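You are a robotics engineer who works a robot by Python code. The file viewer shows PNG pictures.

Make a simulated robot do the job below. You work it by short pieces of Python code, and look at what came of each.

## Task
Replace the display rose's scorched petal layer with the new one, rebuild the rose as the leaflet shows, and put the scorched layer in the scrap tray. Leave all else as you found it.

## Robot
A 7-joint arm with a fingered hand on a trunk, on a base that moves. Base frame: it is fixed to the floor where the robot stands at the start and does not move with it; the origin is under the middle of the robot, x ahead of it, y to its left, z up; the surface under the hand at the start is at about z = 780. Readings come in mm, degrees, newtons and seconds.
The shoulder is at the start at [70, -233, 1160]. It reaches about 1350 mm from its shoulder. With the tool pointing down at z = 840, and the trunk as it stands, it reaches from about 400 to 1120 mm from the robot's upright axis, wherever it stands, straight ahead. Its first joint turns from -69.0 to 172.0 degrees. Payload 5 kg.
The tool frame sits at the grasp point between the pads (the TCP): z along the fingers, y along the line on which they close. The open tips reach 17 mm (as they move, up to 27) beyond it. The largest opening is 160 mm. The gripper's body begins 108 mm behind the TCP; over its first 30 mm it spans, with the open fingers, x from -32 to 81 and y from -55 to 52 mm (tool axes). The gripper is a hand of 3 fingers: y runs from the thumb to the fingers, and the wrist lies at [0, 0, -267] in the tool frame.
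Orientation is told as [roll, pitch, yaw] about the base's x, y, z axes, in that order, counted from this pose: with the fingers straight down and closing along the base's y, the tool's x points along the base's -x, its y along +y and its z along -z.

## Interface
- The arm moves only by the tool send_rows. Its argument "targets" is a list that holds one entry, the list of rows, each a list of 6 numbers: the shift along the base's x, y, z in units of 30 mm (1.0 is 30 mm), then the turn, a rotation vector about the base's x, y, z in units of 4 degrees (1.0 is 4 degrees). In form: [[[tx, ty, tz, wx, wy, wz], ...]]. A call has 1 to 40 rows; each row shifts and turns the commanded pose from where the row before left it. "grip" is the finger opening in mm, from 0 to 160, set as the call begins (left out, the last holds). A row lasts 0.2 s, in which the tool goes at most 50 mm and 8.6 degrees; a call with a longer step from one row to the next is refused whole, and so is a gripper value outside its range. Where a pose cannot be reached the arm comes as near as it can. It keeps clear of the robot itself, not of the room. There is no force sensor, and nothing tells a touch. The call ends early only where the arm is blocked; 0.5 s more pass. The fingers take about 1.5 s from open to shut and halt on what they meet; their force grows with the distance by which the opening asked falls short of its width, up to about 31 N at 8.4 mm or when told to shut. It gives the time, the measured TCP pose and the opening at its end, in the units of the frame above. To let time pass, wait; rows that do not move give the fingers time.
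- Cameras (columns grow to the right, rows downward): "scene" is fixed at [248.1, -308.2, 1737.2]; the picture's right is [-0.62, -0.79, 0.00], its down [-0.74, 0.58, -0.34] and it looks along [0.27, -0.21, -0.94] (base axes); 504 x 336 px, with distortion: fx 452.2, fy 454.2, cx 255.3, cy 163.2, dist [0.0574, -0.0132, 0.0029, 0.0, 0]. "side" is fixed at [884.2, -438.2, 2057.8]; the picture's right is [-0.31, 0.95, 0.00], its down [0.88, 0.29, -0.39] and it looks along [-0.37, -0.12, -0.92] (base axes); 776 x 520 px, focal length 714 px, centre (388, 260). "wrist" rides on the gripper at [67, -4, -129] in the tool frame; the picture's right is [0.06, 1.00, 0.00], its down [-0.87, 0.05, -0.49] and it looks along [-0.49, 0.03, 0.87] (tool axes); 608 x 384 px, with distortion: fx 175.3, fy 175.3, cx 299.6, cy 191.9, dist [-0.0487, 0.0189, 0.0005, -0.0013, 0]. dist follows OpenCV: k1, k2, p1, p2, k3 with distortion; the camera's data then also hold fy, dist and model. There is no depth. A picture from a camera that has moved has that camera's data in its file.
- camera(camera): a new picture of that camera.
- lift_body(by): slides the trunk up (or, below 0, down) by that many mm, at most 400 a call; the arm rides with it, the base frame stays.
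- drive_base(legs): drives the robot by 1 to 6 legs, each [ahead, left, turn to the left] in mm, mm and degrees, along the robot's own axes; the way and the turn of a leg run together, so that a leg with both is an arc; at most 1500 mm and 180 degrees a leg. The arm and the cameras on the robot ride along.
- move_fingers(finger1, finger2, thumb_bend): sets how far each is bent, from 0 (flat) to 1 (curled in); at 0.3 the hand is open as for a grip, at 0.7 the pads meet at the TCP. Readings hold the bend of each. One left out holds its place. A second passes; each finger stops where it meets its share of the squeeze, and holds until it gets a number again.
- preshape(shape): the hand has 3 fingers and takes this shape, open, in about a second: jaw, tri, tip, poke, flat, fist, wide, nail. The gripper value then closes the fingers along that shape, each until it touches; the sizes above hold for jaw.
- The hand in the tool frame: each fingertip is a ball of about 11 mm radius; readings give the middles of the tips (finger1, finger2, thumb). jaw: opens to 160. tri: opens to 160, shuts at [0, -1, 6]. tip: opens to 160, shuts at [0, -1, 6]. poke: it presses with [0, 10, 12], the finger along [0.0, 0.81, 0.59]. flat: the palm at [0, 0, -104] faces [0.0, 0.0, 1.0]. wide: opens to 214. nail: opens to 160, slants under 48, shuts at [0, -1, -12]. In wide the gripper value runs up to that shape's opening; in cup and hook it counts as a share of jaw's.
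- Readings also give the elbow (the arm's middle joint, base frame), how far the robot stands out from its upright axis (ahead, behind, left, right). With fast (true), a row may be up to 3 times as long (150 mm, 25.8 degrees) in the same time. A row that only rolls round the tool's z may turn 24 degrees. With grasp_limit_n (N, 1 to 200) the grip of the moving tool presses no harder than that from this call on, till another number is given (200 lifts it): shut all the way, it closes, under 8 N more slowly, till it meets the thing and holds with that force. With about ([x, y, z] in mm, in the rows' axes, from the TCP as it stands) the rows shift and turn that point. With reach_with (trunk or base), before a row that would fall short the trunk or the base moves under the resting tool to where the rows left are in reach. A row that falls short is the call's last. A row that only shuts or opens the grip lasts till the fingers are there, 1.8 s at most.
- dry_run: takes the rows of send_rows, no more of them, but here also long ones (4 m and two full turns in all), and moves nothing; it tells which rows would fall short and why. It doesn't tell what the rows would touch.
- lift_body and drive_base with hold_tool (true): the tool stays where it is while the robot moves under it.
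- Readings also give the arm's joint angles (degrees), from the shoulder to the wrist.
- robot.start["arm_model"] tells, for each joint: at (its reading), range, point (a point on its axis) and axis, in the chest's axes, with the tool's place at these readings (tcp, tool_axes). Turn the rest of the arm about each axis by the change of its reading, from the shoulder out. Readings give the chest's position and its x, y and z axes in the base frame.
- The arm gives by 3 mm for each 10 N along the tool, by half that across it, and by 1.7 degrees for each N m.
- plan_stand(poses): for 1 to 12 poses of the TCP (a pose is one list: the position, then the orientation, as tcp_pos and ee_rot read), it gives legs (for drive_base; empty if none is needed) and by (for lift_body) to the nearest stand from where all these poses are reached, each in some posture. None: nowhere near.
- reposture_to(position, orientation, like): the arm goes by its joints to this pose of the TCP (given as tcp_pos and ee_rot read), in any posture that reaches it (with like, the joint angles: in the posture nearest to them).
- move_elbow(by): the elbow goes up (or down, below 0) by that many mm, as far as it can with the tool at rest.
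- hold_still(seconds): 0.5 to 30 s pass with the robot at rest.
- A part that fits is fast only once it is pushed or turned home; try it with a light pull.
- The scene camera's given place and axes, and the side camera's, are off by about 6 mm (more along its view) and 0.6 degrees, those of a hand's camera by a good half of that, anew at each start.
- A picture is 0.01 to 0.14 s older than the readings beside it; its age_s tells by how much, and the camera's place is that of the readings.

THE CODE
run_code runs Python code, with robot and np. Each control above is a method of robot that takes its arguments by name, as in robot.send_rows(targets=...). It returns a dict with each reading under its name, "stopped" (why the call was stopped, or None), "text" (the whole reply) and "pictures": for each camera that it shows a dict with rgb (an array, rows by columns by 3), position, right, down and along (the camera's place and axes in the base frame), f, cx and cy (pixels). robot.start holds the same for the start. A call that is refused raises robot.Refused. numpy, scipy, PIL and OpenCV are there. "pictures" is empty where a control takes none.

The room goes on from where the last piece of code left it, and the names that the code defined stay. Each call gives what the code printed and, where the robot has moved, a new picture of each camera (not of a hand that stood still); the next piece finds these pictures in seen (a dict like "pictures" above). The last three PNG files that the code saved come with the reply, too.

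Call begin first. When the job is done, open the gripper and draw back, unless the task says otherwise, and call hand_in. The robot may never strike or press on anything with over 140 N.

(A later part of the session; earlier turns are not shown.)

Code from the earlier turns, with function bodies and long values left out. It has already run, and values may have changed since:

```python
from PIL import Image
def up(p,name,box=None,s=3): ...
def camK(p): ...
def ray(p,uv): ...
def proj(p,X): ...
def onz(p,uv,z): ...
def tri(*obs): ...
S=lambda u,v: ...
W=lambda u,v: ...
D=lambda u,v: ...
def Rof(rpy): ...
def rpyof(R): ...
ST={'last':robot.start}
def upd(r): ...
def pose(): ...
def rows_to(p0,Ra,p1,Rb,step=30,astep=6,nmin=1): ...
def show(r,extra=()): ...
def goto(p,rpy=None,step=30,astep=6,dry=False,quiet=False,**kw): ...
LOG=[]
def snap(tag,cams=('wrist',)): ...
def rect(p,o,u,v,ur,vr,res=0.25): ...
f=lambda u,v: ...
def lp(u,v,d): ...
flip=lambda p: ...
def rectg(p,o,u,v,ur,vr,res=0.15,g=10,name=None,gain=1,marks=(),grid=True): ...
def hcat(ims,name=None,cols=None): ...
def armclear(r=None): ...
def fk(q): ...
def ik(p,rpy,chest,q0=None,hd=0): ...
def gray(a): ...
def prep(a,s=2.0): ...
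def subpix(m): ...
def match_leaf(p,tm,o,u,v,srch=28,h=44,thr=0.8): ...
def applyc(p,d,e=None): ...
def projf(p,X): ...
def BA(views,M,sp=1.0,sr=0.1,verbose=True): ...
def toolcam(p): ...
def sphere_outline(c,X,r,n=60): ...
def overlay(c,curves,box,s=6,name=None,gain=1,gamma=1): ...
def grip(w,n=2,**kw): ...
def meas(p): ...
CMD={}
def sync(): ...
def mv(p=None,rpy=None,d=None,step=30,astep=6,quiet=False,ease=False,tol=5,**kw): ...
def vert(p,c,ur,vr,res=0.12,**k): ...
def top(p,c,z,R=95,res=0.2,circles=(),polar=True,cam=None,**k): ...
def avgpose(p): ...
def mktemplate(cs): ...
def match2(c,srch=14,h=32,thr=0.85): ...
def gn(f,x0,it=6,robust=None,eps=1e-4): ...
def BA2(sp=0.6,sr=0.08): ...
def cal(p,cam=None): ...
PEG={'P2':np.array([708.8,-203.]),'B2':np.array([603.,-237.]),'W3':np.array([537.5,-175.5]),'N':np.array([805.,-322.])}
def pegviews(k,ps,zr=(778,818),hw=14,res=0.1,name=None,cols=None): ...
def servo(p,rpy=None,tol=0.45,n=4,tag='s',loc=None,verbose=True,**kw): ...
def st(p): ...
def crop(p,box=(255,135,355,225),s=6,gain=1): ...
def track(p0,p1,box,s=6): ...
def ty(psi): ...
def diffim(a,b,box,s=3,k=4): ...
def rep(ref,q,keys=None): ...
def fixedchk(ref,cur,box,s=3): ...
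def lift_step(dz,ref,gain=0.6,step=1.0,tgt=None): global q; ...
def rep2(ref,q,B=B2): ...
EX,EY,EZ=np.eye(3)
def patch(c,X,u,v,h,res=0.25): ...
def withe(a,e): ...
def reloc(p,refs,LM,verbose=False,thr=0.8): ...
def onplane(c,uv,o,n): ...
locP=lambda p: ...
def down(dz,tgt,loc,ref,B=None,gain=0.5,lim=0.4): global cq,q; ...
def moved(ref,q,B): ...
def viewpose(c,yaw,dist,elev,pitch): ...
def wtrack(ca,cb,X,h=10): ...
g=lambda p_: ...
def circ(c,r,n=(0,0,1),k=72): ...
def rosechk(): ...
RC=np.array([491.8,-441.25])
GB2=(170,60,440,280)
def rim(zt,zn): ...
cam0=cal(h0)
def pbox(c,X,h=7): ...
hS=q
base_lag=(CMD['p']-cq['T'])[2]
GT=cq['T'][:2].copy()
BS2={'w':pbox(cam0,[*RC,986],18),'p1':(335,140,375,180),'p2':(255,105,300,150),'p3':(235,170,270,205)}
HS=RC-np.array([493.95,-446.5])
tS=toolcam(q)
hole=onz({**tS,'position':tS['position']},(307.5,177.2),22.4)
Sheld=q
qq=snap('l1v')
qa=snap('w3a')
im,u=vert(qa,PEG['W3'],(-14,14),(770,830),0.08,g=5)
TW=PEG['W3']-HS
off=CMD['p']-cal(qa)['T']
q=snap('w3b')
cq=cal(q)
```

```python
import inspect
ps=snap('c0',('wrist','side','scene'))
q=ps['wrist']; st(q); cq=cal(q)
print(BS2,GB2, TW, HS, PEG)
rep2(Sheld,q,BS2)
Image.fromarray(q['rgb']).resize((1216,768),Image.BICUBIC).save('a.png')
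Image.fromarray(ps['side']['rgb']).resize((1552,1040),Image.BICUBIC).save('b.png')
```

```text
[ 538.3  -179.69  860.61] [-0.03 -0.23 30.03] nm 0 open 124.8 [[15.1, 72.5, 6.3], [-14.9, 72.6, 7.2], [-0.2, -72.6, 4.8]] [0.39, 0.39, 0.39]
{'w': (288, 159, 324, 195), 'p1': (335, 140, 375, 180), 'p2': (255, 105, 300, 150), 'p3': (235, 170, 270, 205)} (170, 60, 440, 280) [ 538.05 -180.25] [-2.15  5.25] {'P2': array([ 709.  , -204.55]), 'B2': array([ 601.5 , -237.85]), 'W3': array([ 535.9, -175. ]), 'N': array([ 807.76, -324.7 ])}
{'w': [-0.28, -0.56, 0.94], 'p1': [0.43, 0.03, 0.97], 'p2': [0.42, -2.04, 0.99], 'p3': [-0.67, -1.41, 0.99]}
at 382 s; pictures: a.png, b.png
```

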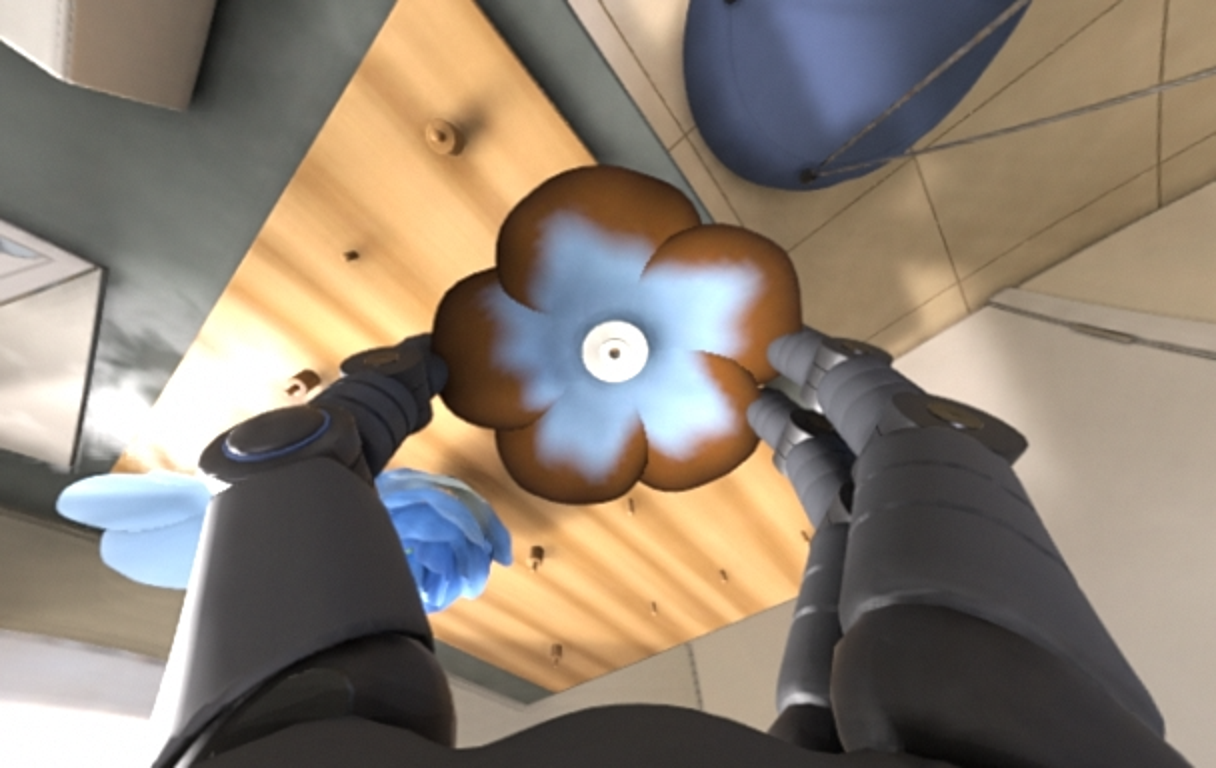

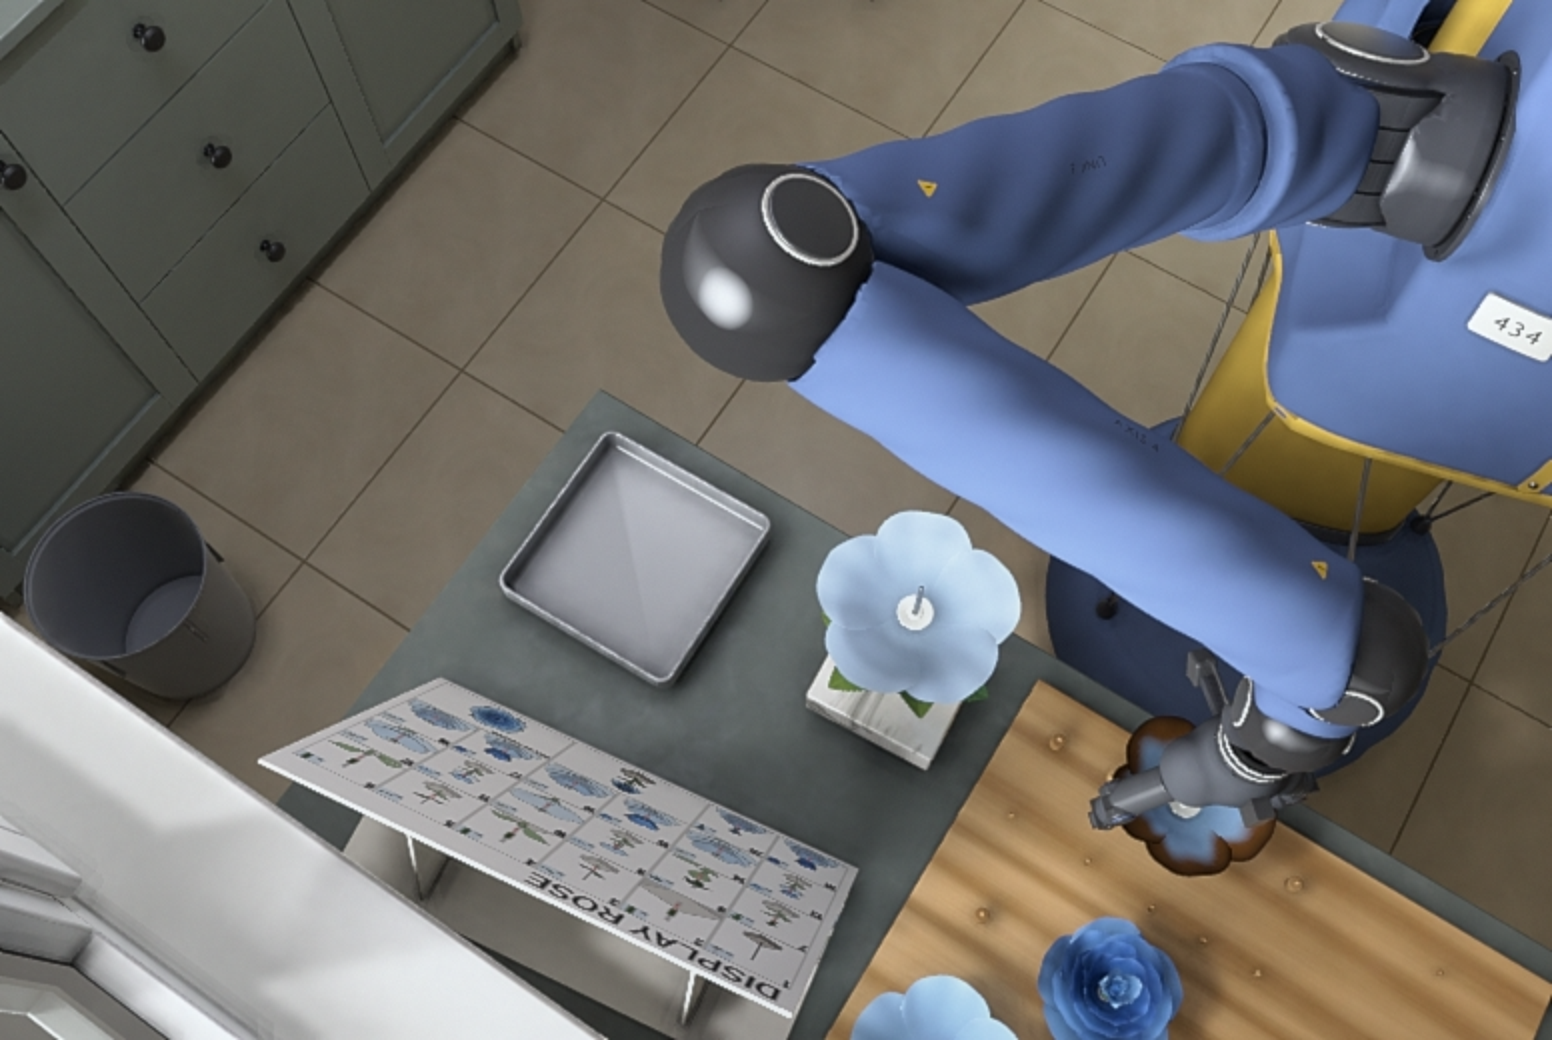

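```python
TW=np.array([538.3,-180.1])
Sref=q
e=TW-cq['T'][:2]
mv(d=[e[0],e[1],-15],step=4,ease=True,quiet=True); q=snap('d'); cq=cal(q); st(q); rep2(Sref,q,BS2)
for i in range(3):
    down(1.2,TW,cal,Sref,BS2)
up(q,'a.png',(200,70,420,270),4)
```

```text
[ 538.49 -181.43  845.37] [-0.13 -0.16 30.  ] nm 0 open 124.7 [[15.1, 72.5, 6.3], [-14.9, 72.6, 7.2], [-0.2, -72.6, 4.8]] [0.39, 0.39, 0.39]
{'w': [-0.04, -0.05, 0.99], 'p1': [-0.17, 0.02, 1.0], 'p2': [-0.06, -0.11, 1.0], 'p3': [-0.03, -0.07, 1.0]}
[ 538.6  -180.58  844.27] [-0.08 -0.16 30.03] nm 0 cmd-meas [-0.61 -2.34 -3.58] 124.7 [[15.1, 72.5, 6.3], [-14.9, 72.6, 7.2], [-0.2, -72.6, 4.8]]
{'w': [-0.05, -0.06, 0.97], 'p1': [-0.22, 0.04, 0.99], 'p2': [-0.05, -0.13, 1.0], 'p3': [0.0, -0.01, 1.0]}
[ 538.2  -180.62  842.76] [-0.09 -0.23 29.98] nm 0 cmd-meas [-0.36 -2.06 -3.28] 124.7 [[15.1, 72.5, 6.3], [-14.9, 72.6, 7.2], [-0.2, -72.6, 4.8]]
{'w': [-0.04, -0.08, 0.97], 'p1': [-0.22, 0.04, 0.99], 'p2': [-0.05, -0.13, 1.0], 'p3': [-0.01, 0.01, 1.0]}
[ 536.98 -179.54  842.81] [-0.09 -0.23 30.04] nm 0 cmd-meas [ 0.92 -2.88 -4.53] 124.7 [[15.1, 72.5, 6.3], [-14.9, 72.6, 7.2], [-0.2, -72.6, 4.8]]
{'w': [-0.03, -0.08, 0.98], 'p1': [-0.19, 0.04, 0.99], 'p2': [-0.02, -0.14, 1.0], 'p3': [0.02, 0.02, 1.0]}
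at 387 s; pictures: scene, wrist, side, a.png
```

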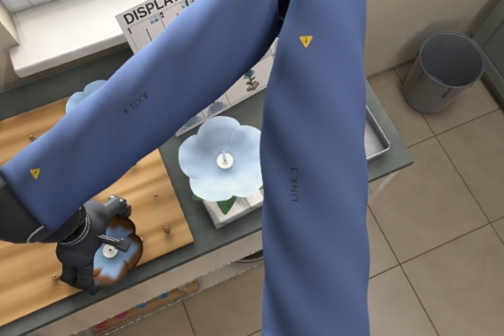

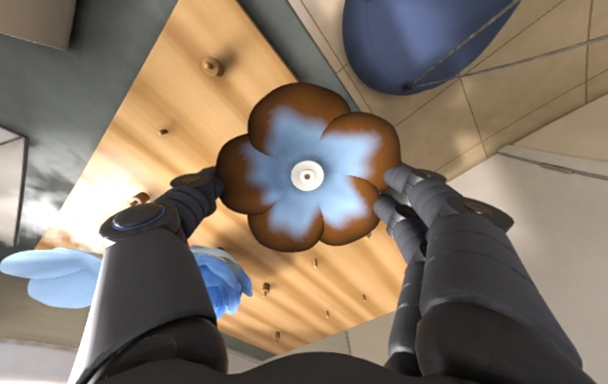

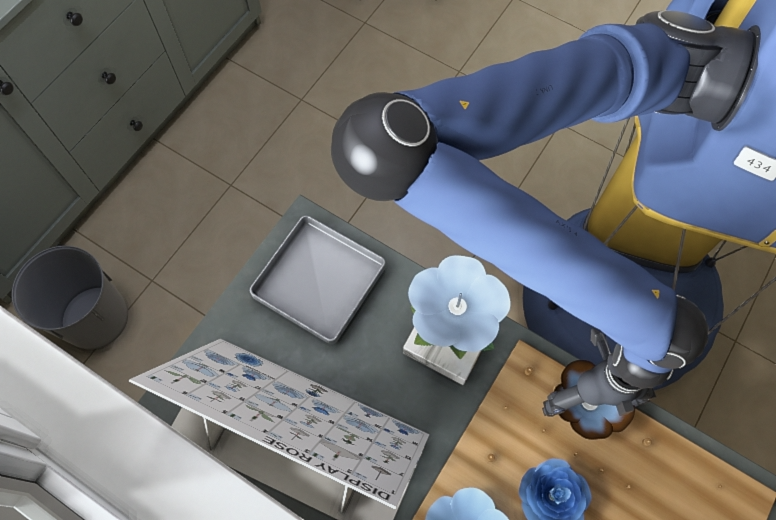

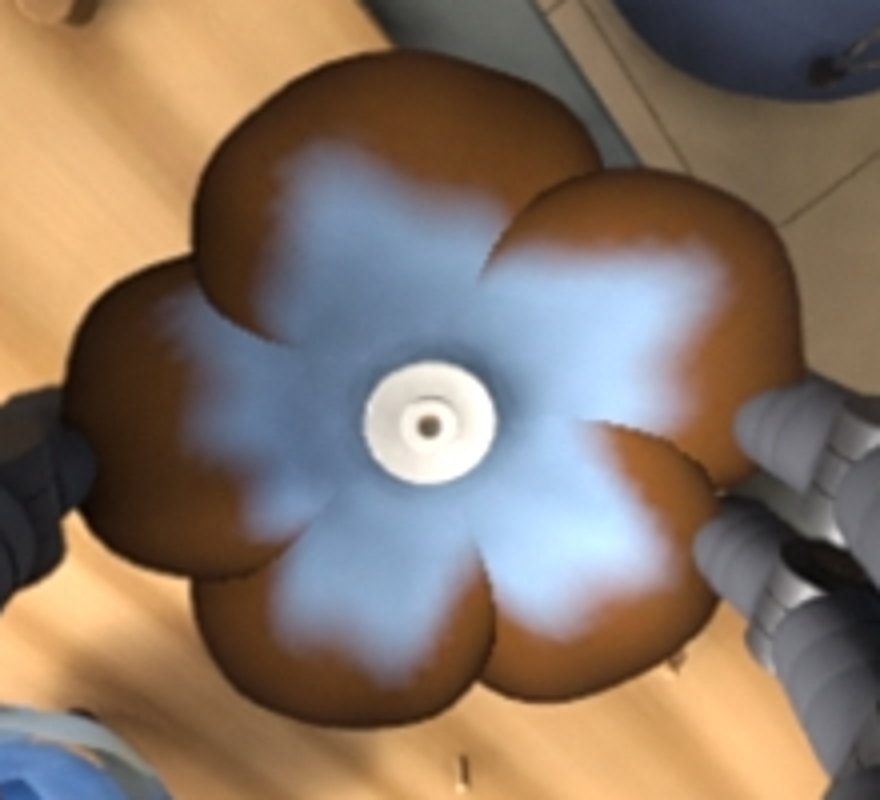

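```python
for i in range(5):
    down(1.1,TW,cal,Sref,BS2,gain=0.3,lim=0.3)
up(q,'a.png',(200,70,420,270),4)
```

```text
[ 538.54 -181.11  841.25] [-0.05 -0.21 30.03] nm 0 cmd-meas [-0.35 -1.48 -4.07] 124.7 [[15.1, 72.5, 6.3], [-14.9, 72.6, 7.2], [-0.2, -72.6, 4.8]]
{'w': [-0.03, -0.1, 0.96], 'p1': [-0.18, 0.05, 0.99], 'p2': [-0.06, -0.13, 1.0], 'p3': [-0.02, 0.0, 1.0]}
[ 538.23 -179.79  841.4 ] [-0.12 -0.21 30.02] nm 0 cmd-meas [-0.11 -2.5  -5.32] 124.7 [[15.1, 72.5, 6.3], [-14.9, 72.6, 7.2], [-0.2, -72.6, 4.8]]
{'w': [-0.02, -0.08, 0.96], 'p1': [-0.19, 0.06, 0.99], 'p2': [-0.05, -0.14, 1.0], 'p3': [-0.07, 0.04, 1.0]}
[ 537.58 -179.36  839.23] [-0.08 -0.18 30.02] nm 0 cmd-meas [ 0.56 -3.02 -4.25] 124.7 [[15.1, 72.5, 6.3], [-14.9, 72.6, 7.2], [-0.2, -72.6, 4.8]]
{'w': [-0.02, -0.09, 0.97], 'p1': [-0.17, 0.07, 0.99], 'p2': [-0.05, -0.13, 1.0], 'p3': [-0.02, -0.02, 1.0]}
[ 538.45 -179.51  838.46] [-0.07 -0.23 30.06] nm 0 cmd-meas [-0.1  -3.09 -4.58] 124.7 [[15.1, 72.5, 6.3], [-14.9, 72.6, 7.2], [-0.2, -72.6, 4.8]]
{'w': [-0.02, -0.11, 0.96], 'p1': [-0.18, 0.05, 0.99], 'p2': [-0.09, -0.16, 1.0], 'p3': [-0.01, 0.0, 1.0]}
[ 538.   -179.8   836.95] [-0.07 -0.2  30.01] nm 0 cmd-meas [ 0.31 -2.98 -4.16] 124.7 [[15.1, 72.5, 6.3], [-14.9, 72.6, 7.2], [-0.2, -72.6, 4.8]]
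{'w': [-0.03, -0.12, 0.96], 'p1': [-0.19, 0.06, 0.99], 'p2': [-0.07, -0.19, 1.0], 'p3': [-0.03, -0.06, 1.0]}
at 390 s; pictures: scene, wrist, side, a.png
```

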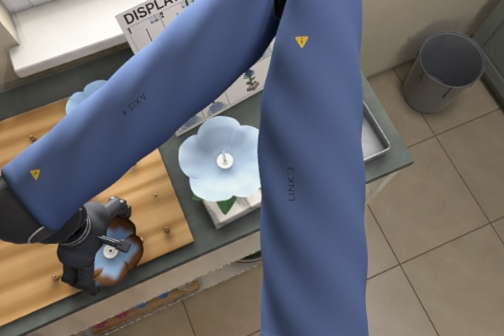

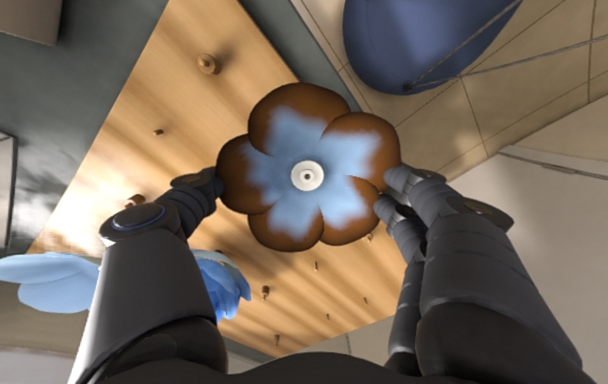

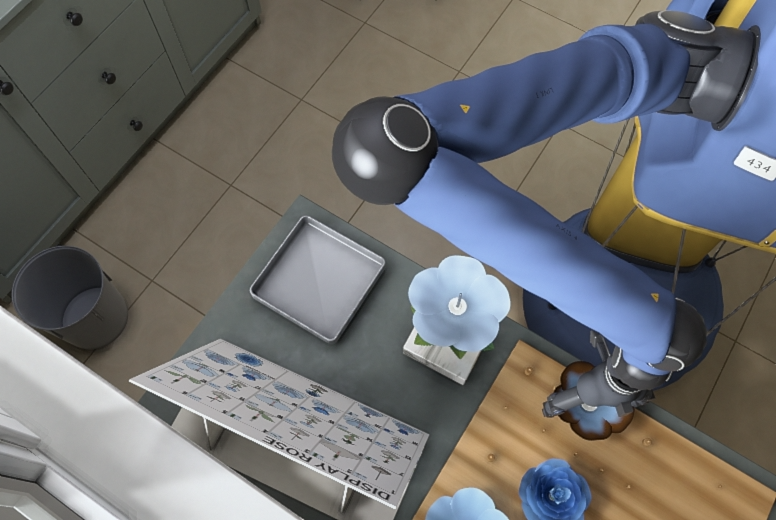

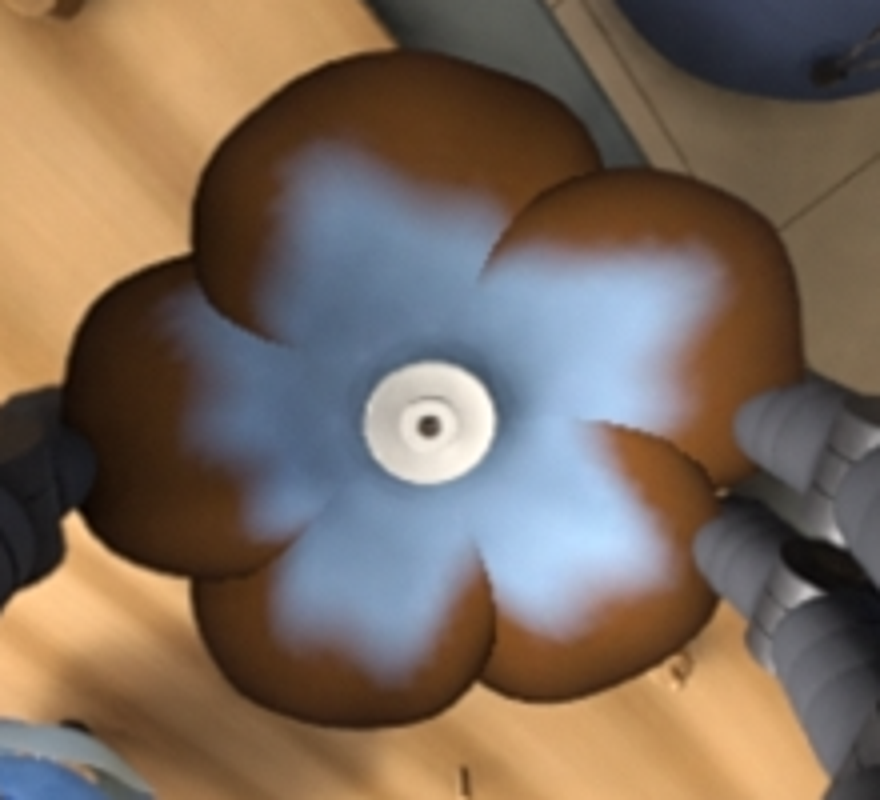

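```python
for i in range(4):
    down(1.0,TW,cal,Sref,BS2,gain=0.2,lim=0.2)
up(q,'a.png',(200,70,420,270),4)
```

```text
[ 537.88 -179.88  835.49] [-0.06 -0.2  30.04] nm 0 cmd-meas [ 0.49 -2.96 -3.71] 124.7 [[15.1, 72.5, 6.3], [-14.9, 72.6, 7.2], [-0.1, -72.4, 4.8]]
{'w': [-0.02, 0.51, 0.96], 'p1': [-0.35, 0.37, 0.99], 'p2': [0.11, 0.18, 1.0], 'p3': [-0.21, 0.65, 1.0]}
[ 538.54 -179.77  834.46] [-0.08 -0.15 30.06] nm 0 cmd-meas [-0.08 -3.11 -3.68] 124.7 [[15.1, 72.5, 6.3], [-14.9, 72.6, 7.2], [-0.1, -72.4, 4.8]]
{'w': [-0.01, 0.86, 0.97], 'p1': [-0.16, 0.67, 0.99], 'p2': [0.36, 0.11, 1.0], 'p3': [-0.21, 0.72, 1.0]}
[ 538.59 -180.07  834.26] [-0.09 -0.15 30.06] nm 0 cmd-meas [-0.18 -2.88 -4.48] 124.5 [[15.1, 72.5, 6.3], [-15.1, 72.2, 5.8], [0.0, -72.2, 5.7]]
{'w': [0.14, 0.97, 0.97], 'p1': [-0.12, 0.8, 0.99], 'p2': [0.44, 0.13, 1.0], 'p3': [-0.09, 0.77, 1.0]}
[ 539.13 -179.56  832.53] [-0.05 -0.18 29.98] nm 0 cmd-meas [-0.78 -3.39 -3.75] 124.5 [[15.1, 72.5, 6.3], [-15.1, 72.2, 5.8], [0.0, -72.2, 5.7]]
{'w': [0.16, 0.81, 0.96], 'p1': [-0.01, 0.66, 0.99], 'p2': [0.56, -0.04, 1.0], 'p3': [-0.02, 0.7, 1.0]}
at 392 s; pictures: scene, wrist, side, a.png
```

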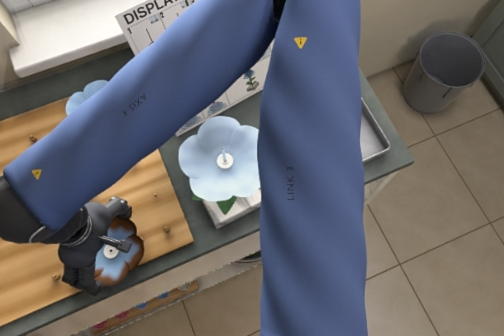

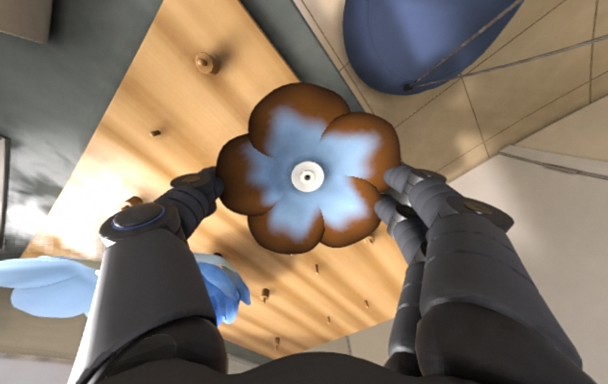

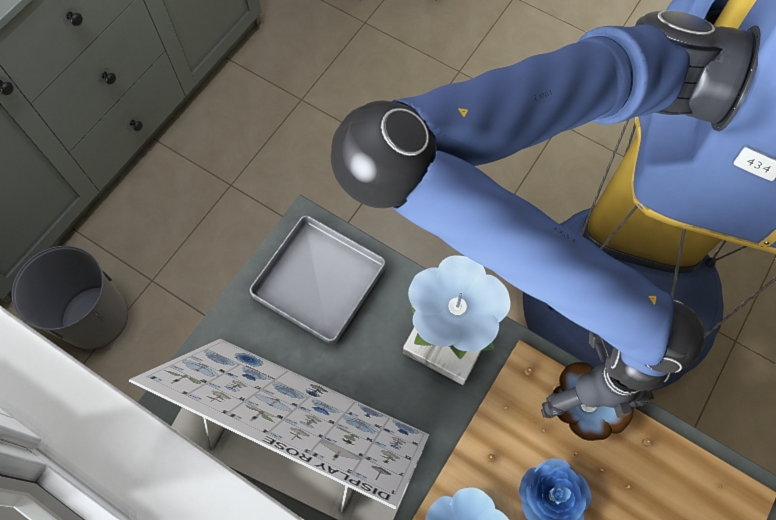

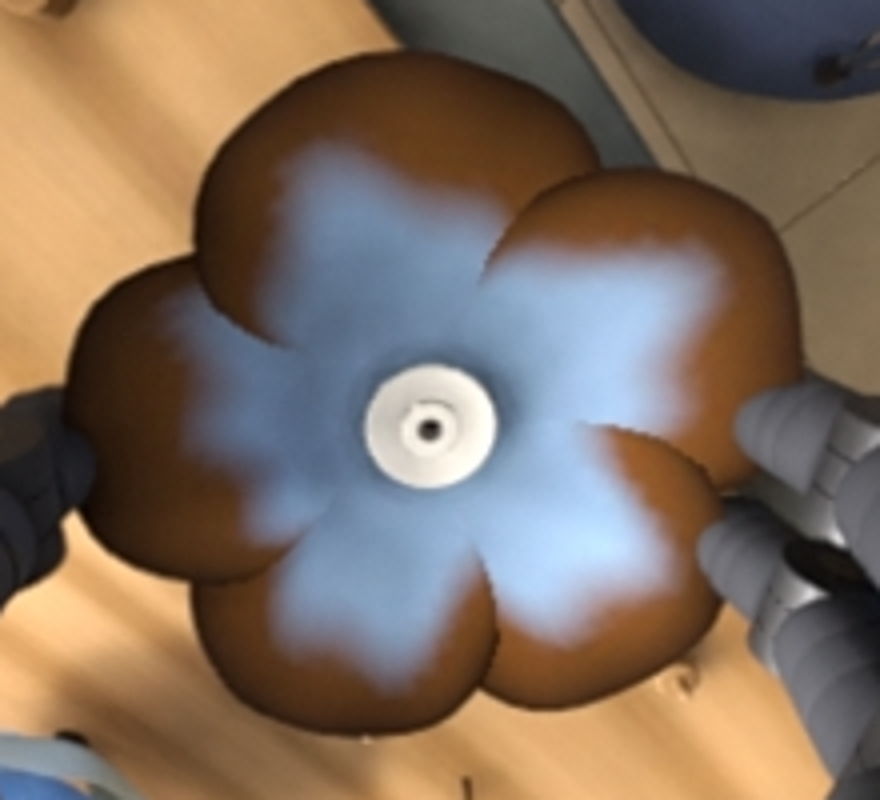

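```python
for i in range(1):
    down(1.0,None,cal,Sref,BS2)
```

```text
[ 539.14 -179.61  832.39] [-0.06 -0.19 29.99] nm 0 cmd-meas [-0.79 -3.34 -4.61] 124.5 [[15.1, 72.5, 6.3], [-15.1, 72.2, 5.8], [0.0, -72.2, 5.7]]
{'w': [0.23, 0.89, 0.97], 'p1': [-0.06, 0.75, 0.99], 'p2': [0.57, 0.05, 1.0], 'p3': [-0.03, 0.76, 1.0]}
at 393 s; pictures: scene, wrist, side
```

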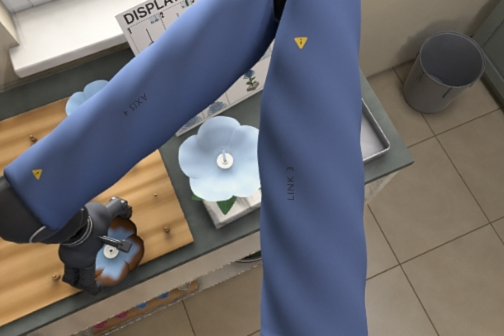

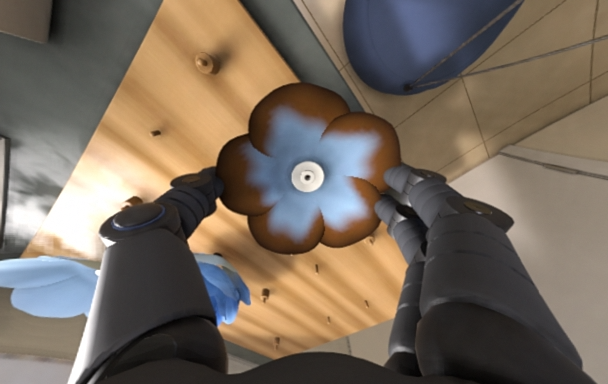

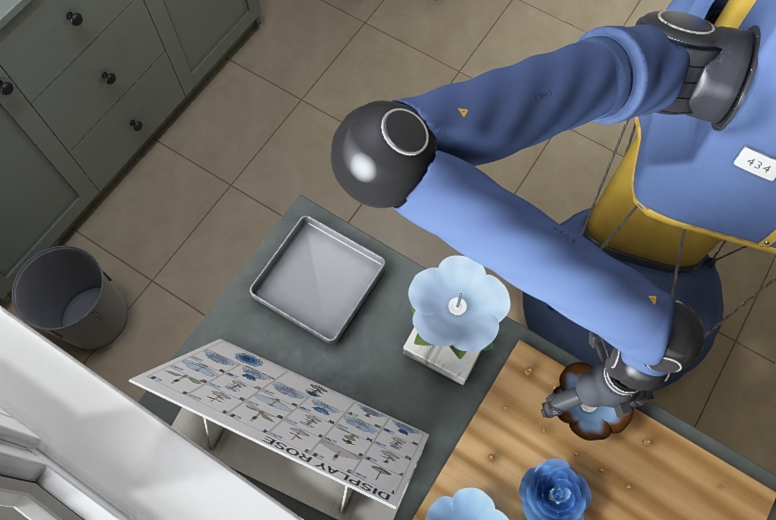

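```python
S_seat=q
mv(d=[0,0,0.8],step=0.8,quiet=True,tol=9); q=snap('d'); st(q); rep2(Sref,q,BS2); S_closed=q
for w in (128,132,137):
    grip(w,3); q=snap('o'); st(q); rep2(S_closed,q,BS2)
up(q,'a.png',(200,70,420,270),4)
```

```text
[ 539.14 -179.66  832.39] [-0.06 -0.19 29.98] nm 0 open 124.5 [[15.1, 72.5, 6.3], [-15.1, 72.2, 5.8], [0.0, -72.2, 5.7]] [0.39, 0.39, 0.39]
{'w': [0.2, 0.86, 0.97], 'p1': [-0.02, 0.74, 0.99], 'p2': [0.59, 0.02, 1.0], 'p3': [0.01, 0.76, 1.0]}
[ 539.14 -179.82  832.29] [-0.07 -0.19 29.98] nm 0 open 127.2 [[15.4, 75.5, 7.3], [-14.8, 73.5, 6.7], [-0.5, -75.2, 5.2]] [0.38, 0.38, 0.39]
{'w': [0.07, 0.07, 1.0], 'p1': [0.01, 0.0, 1.0], 'p2': [0.4, 0.32, 1.0], 'p3': [0.23, -0.03, 1.0]}
[ 539.14 -179.77  832.34] [-0.07 -0.19 29.98] nm 0 open 132.3 [[14.5, 76.6, 6.7], [-15.2, 76.6, 7.4], [-0.3, -77.9, 5.1]] [0.37, 0.37, 0.37]
{'w': [-0.05, -0.21, 0.98], 'p1': [-0.05, 2.03, 0.98], 'p2': [1.66, 1.14, 1.0], 'p3': [0.27, -2.01, 1.0]}
[ 539.14 -179.77  832.34] [-0.07 -0.19 29.98] nm 0 open 136.5 [[14.1, 78.6, 6.6], [-14.9, 79.3, 7.0], [0.5, -81.0, 5.9]] [0.36, 0.36, 0.36]
{'w': [-0.05, -0.2, 0.98], 'p1': [-0.07, 2.06, 0.99], 'p2': [1.65, 1.18, 0.99], 'p3': [0.3, -1.97, 1.0]}
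at 396 s; pictures: scene, wrist, side, a.png
```

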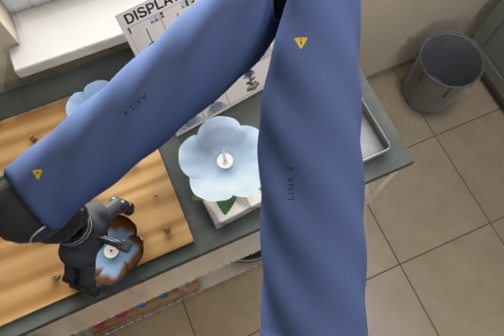

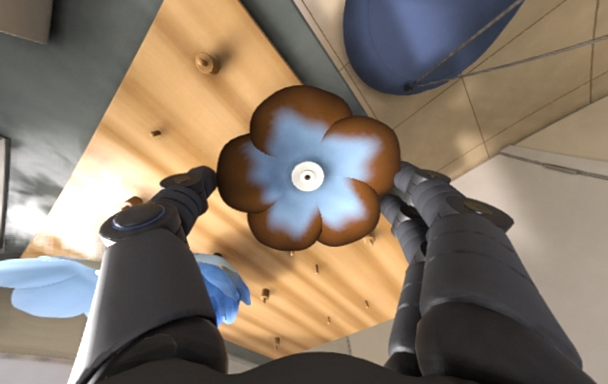

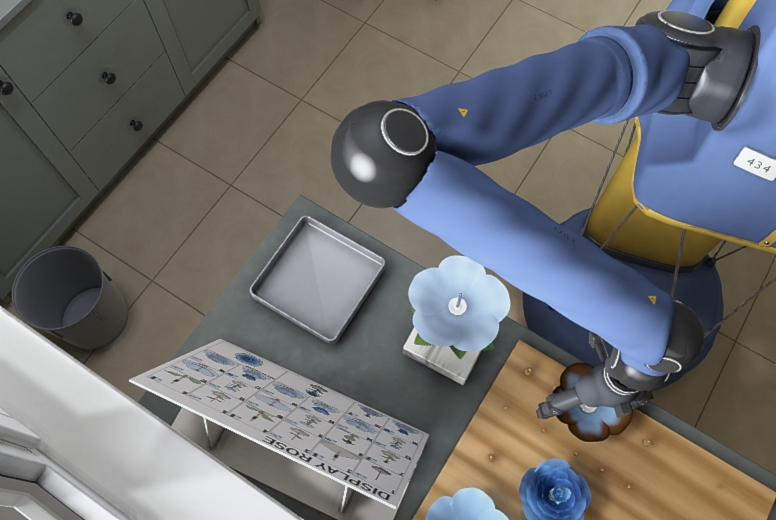

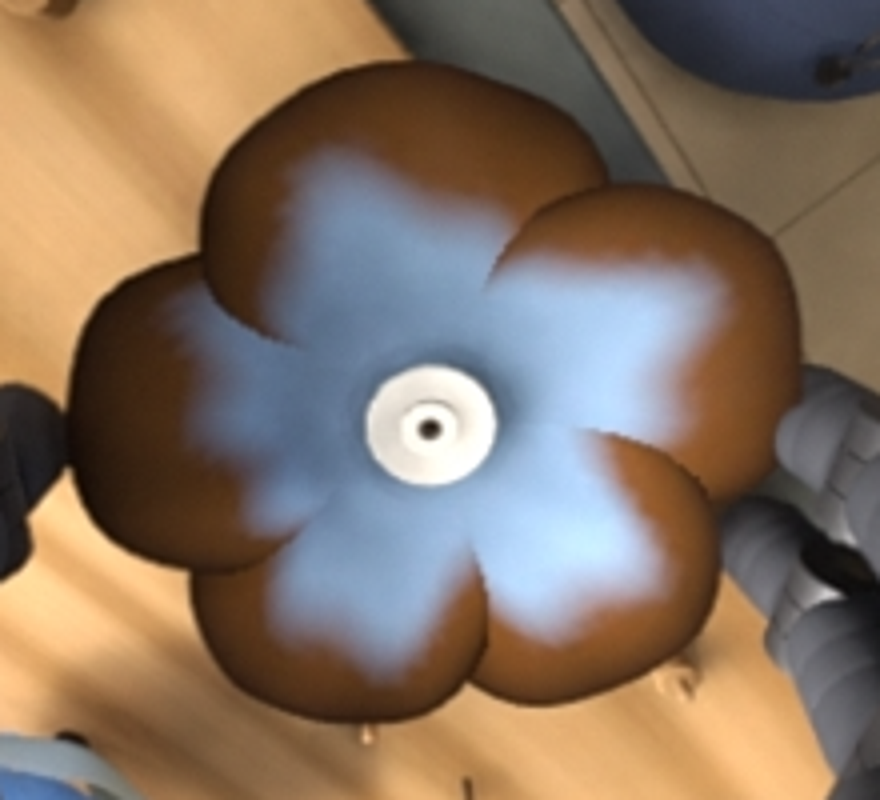

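```python
S_open=q
grip(148,4); q=snap('o'); st(q); rep2(S_closed,q,BS2)
grip(160,4,grasp_limit_n=30); S_wide=snap('o'); st(S_wide); rep2(S_closed,S_wide,BS2)
S_T=cal(S_wide)['T'].copy(); S_cmd=CMD['p'].copy()
mv(d=[0,0,15],step=4,ease=True,quiet=True,tol=9); S_up=snap('o'); st(S_up)
mv(d=[0,0,25],step=8,ease=True,quiet=True,tol=9); q=snap('o'); st(q)
up(q,'a.png',(200,70,420,290),4)
```

```text
[ 539.14 -179.82  832.34] [-0.07 -0.19 29.98] nm 0 open 148.7 [[14.9, 85.5, 7.5], [-15.2, 84.8, 6.3], [-0.4, -86.0, 4.5]] [0.33, 0.33, 0.33]
{'w': [-0.04, -0.21, 0.98], 'p1': [-0.05, 2.02, 0.98], 'p2': [1.66, 1.16, 0.99], 'p3': [0.24, -1.97, 1.0]}
[ 539.14 -179.82  832.34] [-0.07 -0.19 29.98] nm 0 open 160.1 [[15.1, 90.9, 6.3], [-14.8, 90.5, 6.1], [0.4, -92.1, 4.5]] [0.3, 0.3, 0.29]
{'w': [-0.05, -0.21, 0.98], 'p1': [-0.13, 1.98, 0.99], 'p2': [1.63, 1.14, 0.99], 'p3': [0.23, -1.98, 1.0]}
[ 538.07 -180.4   846.67] [-0.11 -0.16 30.03] nm 0 open 160.1 [[15.1, 90.9, 6.3], [-14.8, 90.5, 6.1], [0.4, -92.1, 4.5]] [0.3, 0.3, 0.29]
[ 538.75 -181.18  873.09] [-0.1  -0.19 30.02] nm 0 open 160.1 [[15.1, 90.9, 6.3], [-14.8, 90.5, 6.1], [0.4, -92.1, 4.5]] [0.3, 0.3, 0.29]
at 402 s; pictures: scene, wrist, side, a.png
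```

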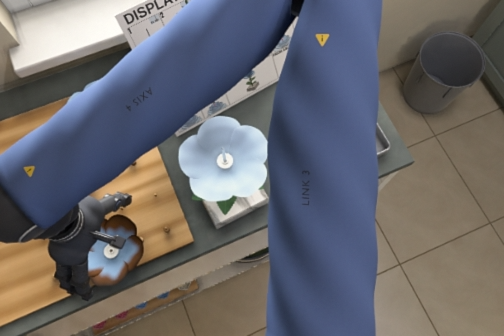

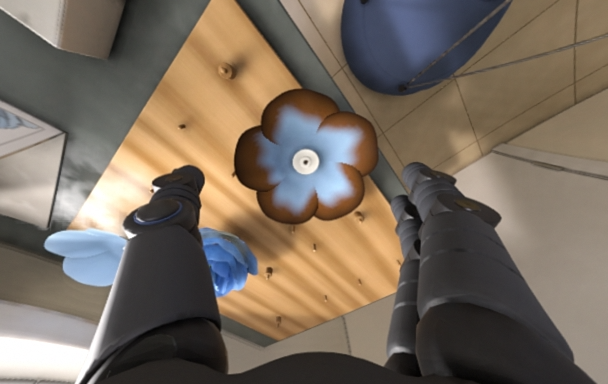

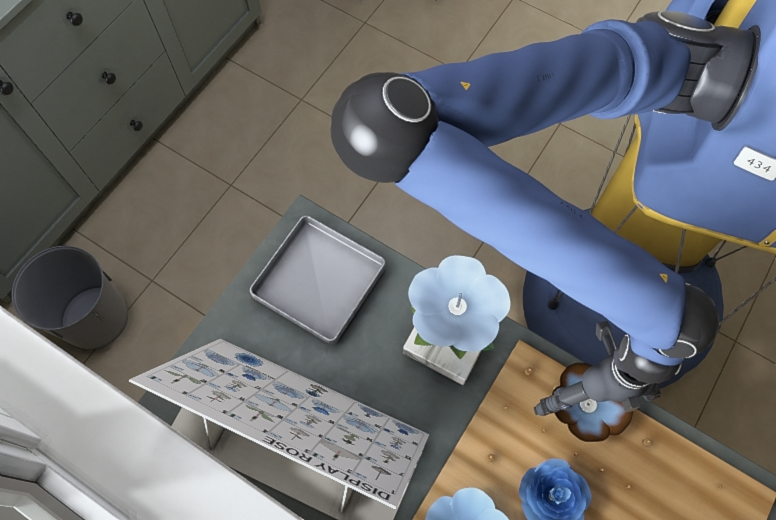

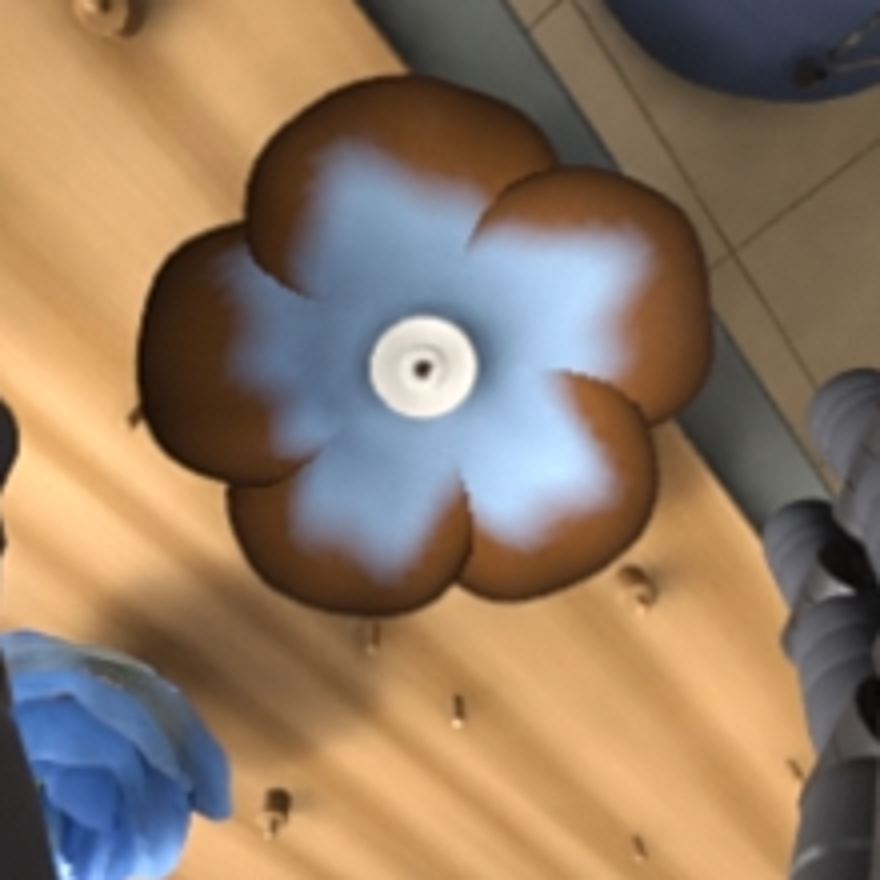

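```python
NC=PEG['N']
cands=[]
for i,p in enumerate(LOG):
    if p['cam']!='wrist': continue
    a=avgpose(p); 
    X=np.array([NC[0],NC[1],820]); d=X-a['position']; 
    el=np.degrees(np.arcsin(-d[2]/np.linalg.norm(d))); ca=np.degrees(np.arccos(d@a['along']/np.linalg.norm(d)))
    if el>45 and ca<55: cands.append((round(el),round(np.linalg.norm(d)),round(ca),i,p['tag']))
cands.sort(reverse=True); print(cands[:20])
```

```text
[(60, 504, 11, 14, 'w15'), (58, 542, 7, 13, 'w14'), (57, 500, 6, 132, 'rod2'), (54, 516, 16, 131, 'rod1'), (53, 390, 16, 19, 'w20'), (51, 477, 34, 240, 'l1v'), (51, 333, 19, 159, 'pu2'), (50, 542, 14, 98, 'ov1'), (50, 540, 14, 12, 'w13'), (49, 510, 15, 207, 'ov2'), (49, 407, 19, 15, 'w16'), (48, 589, 15, 11, 'w12'), (47, 649, 34, 0, 'w1'), (47, 577, 20, 163, 's'), (47, 577, 20, 162, 'ovS'), (46, 565, 22, 78, 's'), (46, 565, 22, 77, 's'), (45, 564, 21, 130, 'g')]
at 402 s; pictures: none, as the robot has not moved
```

```python
sync()
mv(d=[0,0,90],step=25,ease=True,quiet=True)
mv([700,-250,980],[0,0,30],step=30,ease=True)
grip(120,3)
mv([815,-270,980],[0,0,45],step=30,ease=True)
nv1=snap('nv1'); st(nv1)
hcat([top(nv1,NC,830,95,0.25,circles=(59,72)),top(nv1,NC,805.5,20,0.0526,circles=(3,6.5),polar=False)],'a.png')
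```

```text
t 406.7 cmd [ 700. -250.  980.] err [-1.2  1.8 -2.1] [ 0.01 -0.22 -0.1 ] open 160.1 J [-47.8, 140.6, 53.2, 114.1, -70.3, 25.1, 38.7]
t 410.2 cmd [ 815. -270.  980.] err [ 0.   0.6 -1.5] [-0.28  0.   -0.4 ] open 116.8 J [-52.0, 146.7, 50.5, 96.2, -70.6, 28.7, 12.2]
[ 815.09 -269.21  978.74] [-0.21  0.23 44.6 ] nm 0 open 116.8 [[14.2, 70.1, 6.7], [-15.0, 70.4, 6.2], [-0.1, -72.6, 5.5]] [0.4, 0.4, 0.41]
at 410 s; pictures: scene, wrist, side, a.png
```

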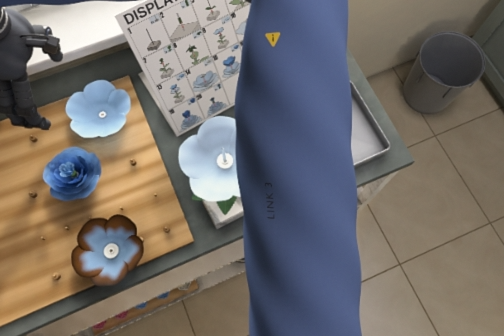

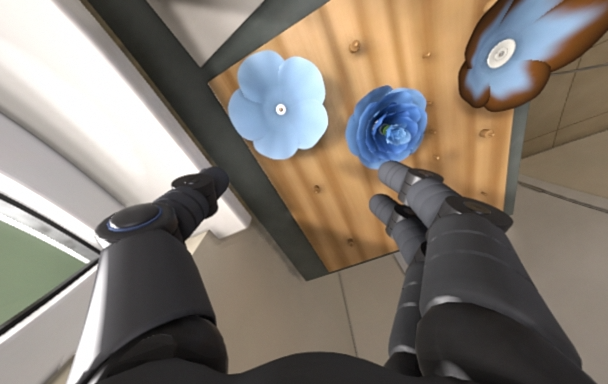

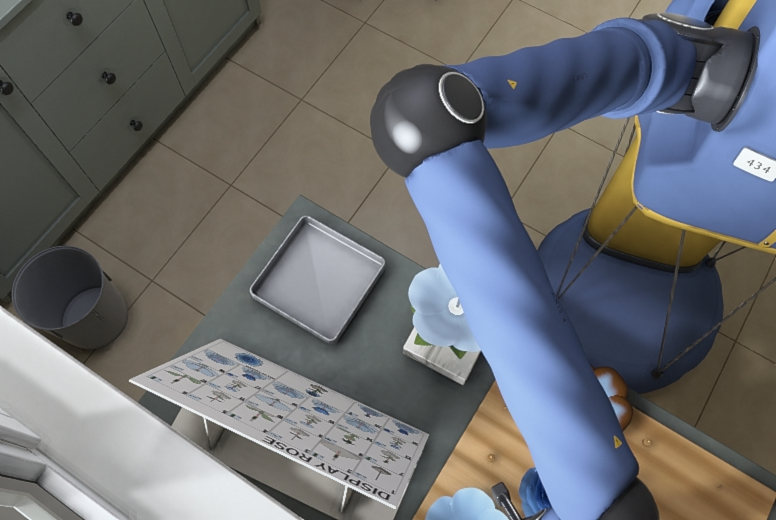

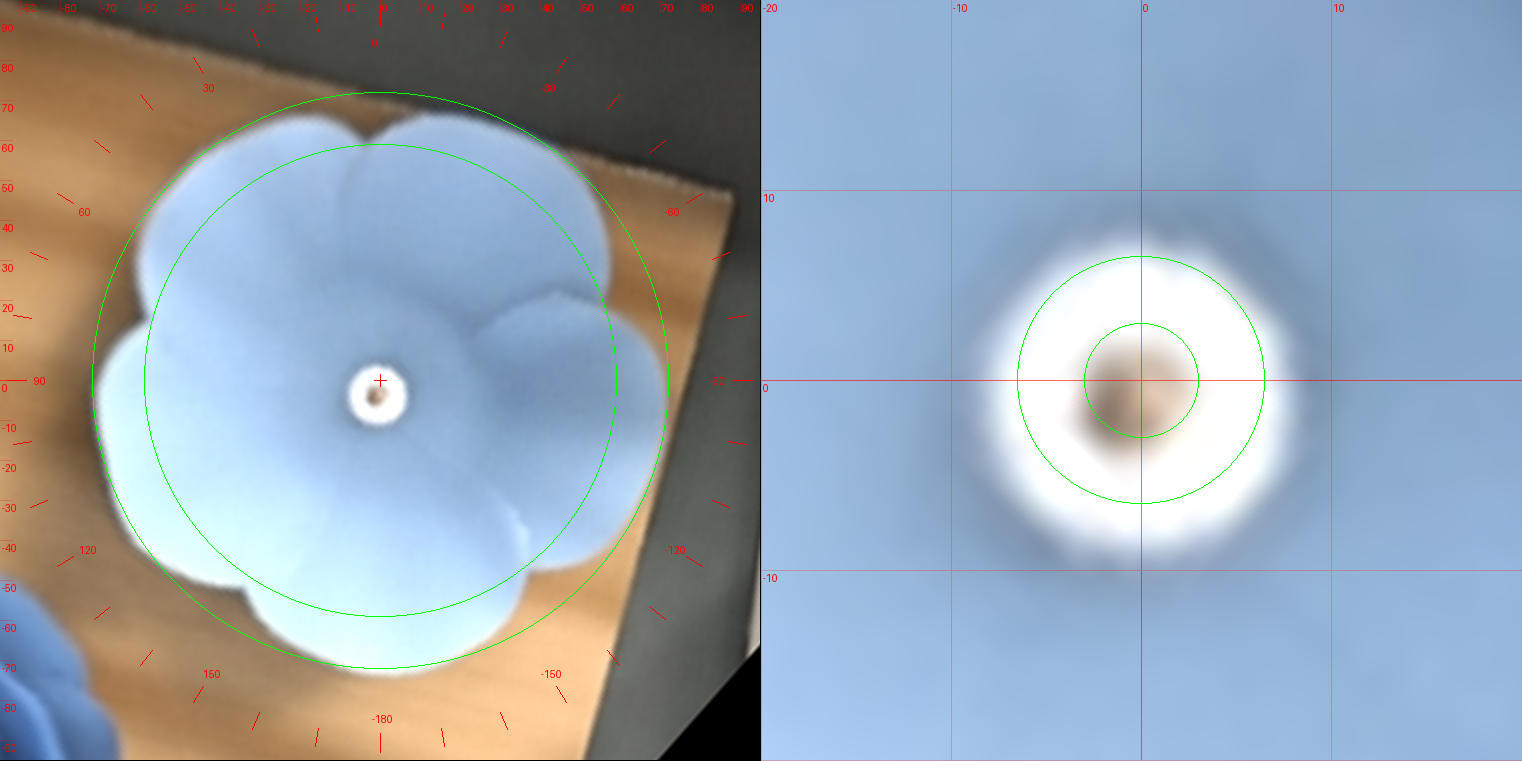

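```python
YN=-15.7
mv([800,-270,960],[0,0,YN],step=20,ease=True)
nv2=snap('nv2'); st(nv2)
grip(150,3)
mv([806,-300,900],step=15,ease=True)
nv3=snap('nv3'); st(nv3)
hcat([top(nv3,NC,830,95,0.25,circles=(59,72)),top(nv3,NC,805.5,20,0.0526,circles=(3,6.5),polar=False)],'a.png')
```

```text
t 414.5 cmd [ 800. -270.  960.] err [-1.2  2.1 -1.1] [-0.04  0.22 -0.1 ] open 116.8 J [-53.6, 144.9, 52.1, 98.7, -70.9, 26.3, 74.0]
[ 799.29 -268.86  958.5 ] [ -0.14   0.23 -15.72] nm 23 open 116.8 [[14.2, 70.1, 6.7], [-15.0, 70.4, 6.2], [-0.1, -72.6, 5.5]] [0.4, 0.4, 0.41]
t 417.9 cmd [ 806. -300.  900.] err [-0.8 -0.2 -1. ] [-0.01  0.32 -0.1 ] open 149.1 J [-56.8, 143.2, 49.2, 98.4, -67.3, 22.9, 72.4]
[ 805.59 -300.46  898.9 ] [ -0.09   0.3  -15.76] nm 9 open 149.1 [[15.0, 86.4, 5.9], [-15.0, 86.1, 6.0], [0.1, -86.9, 5.0]] [0.32, 0.32, 0.33]
at 418 s; pictures: scene, wrist, side, a.png
```

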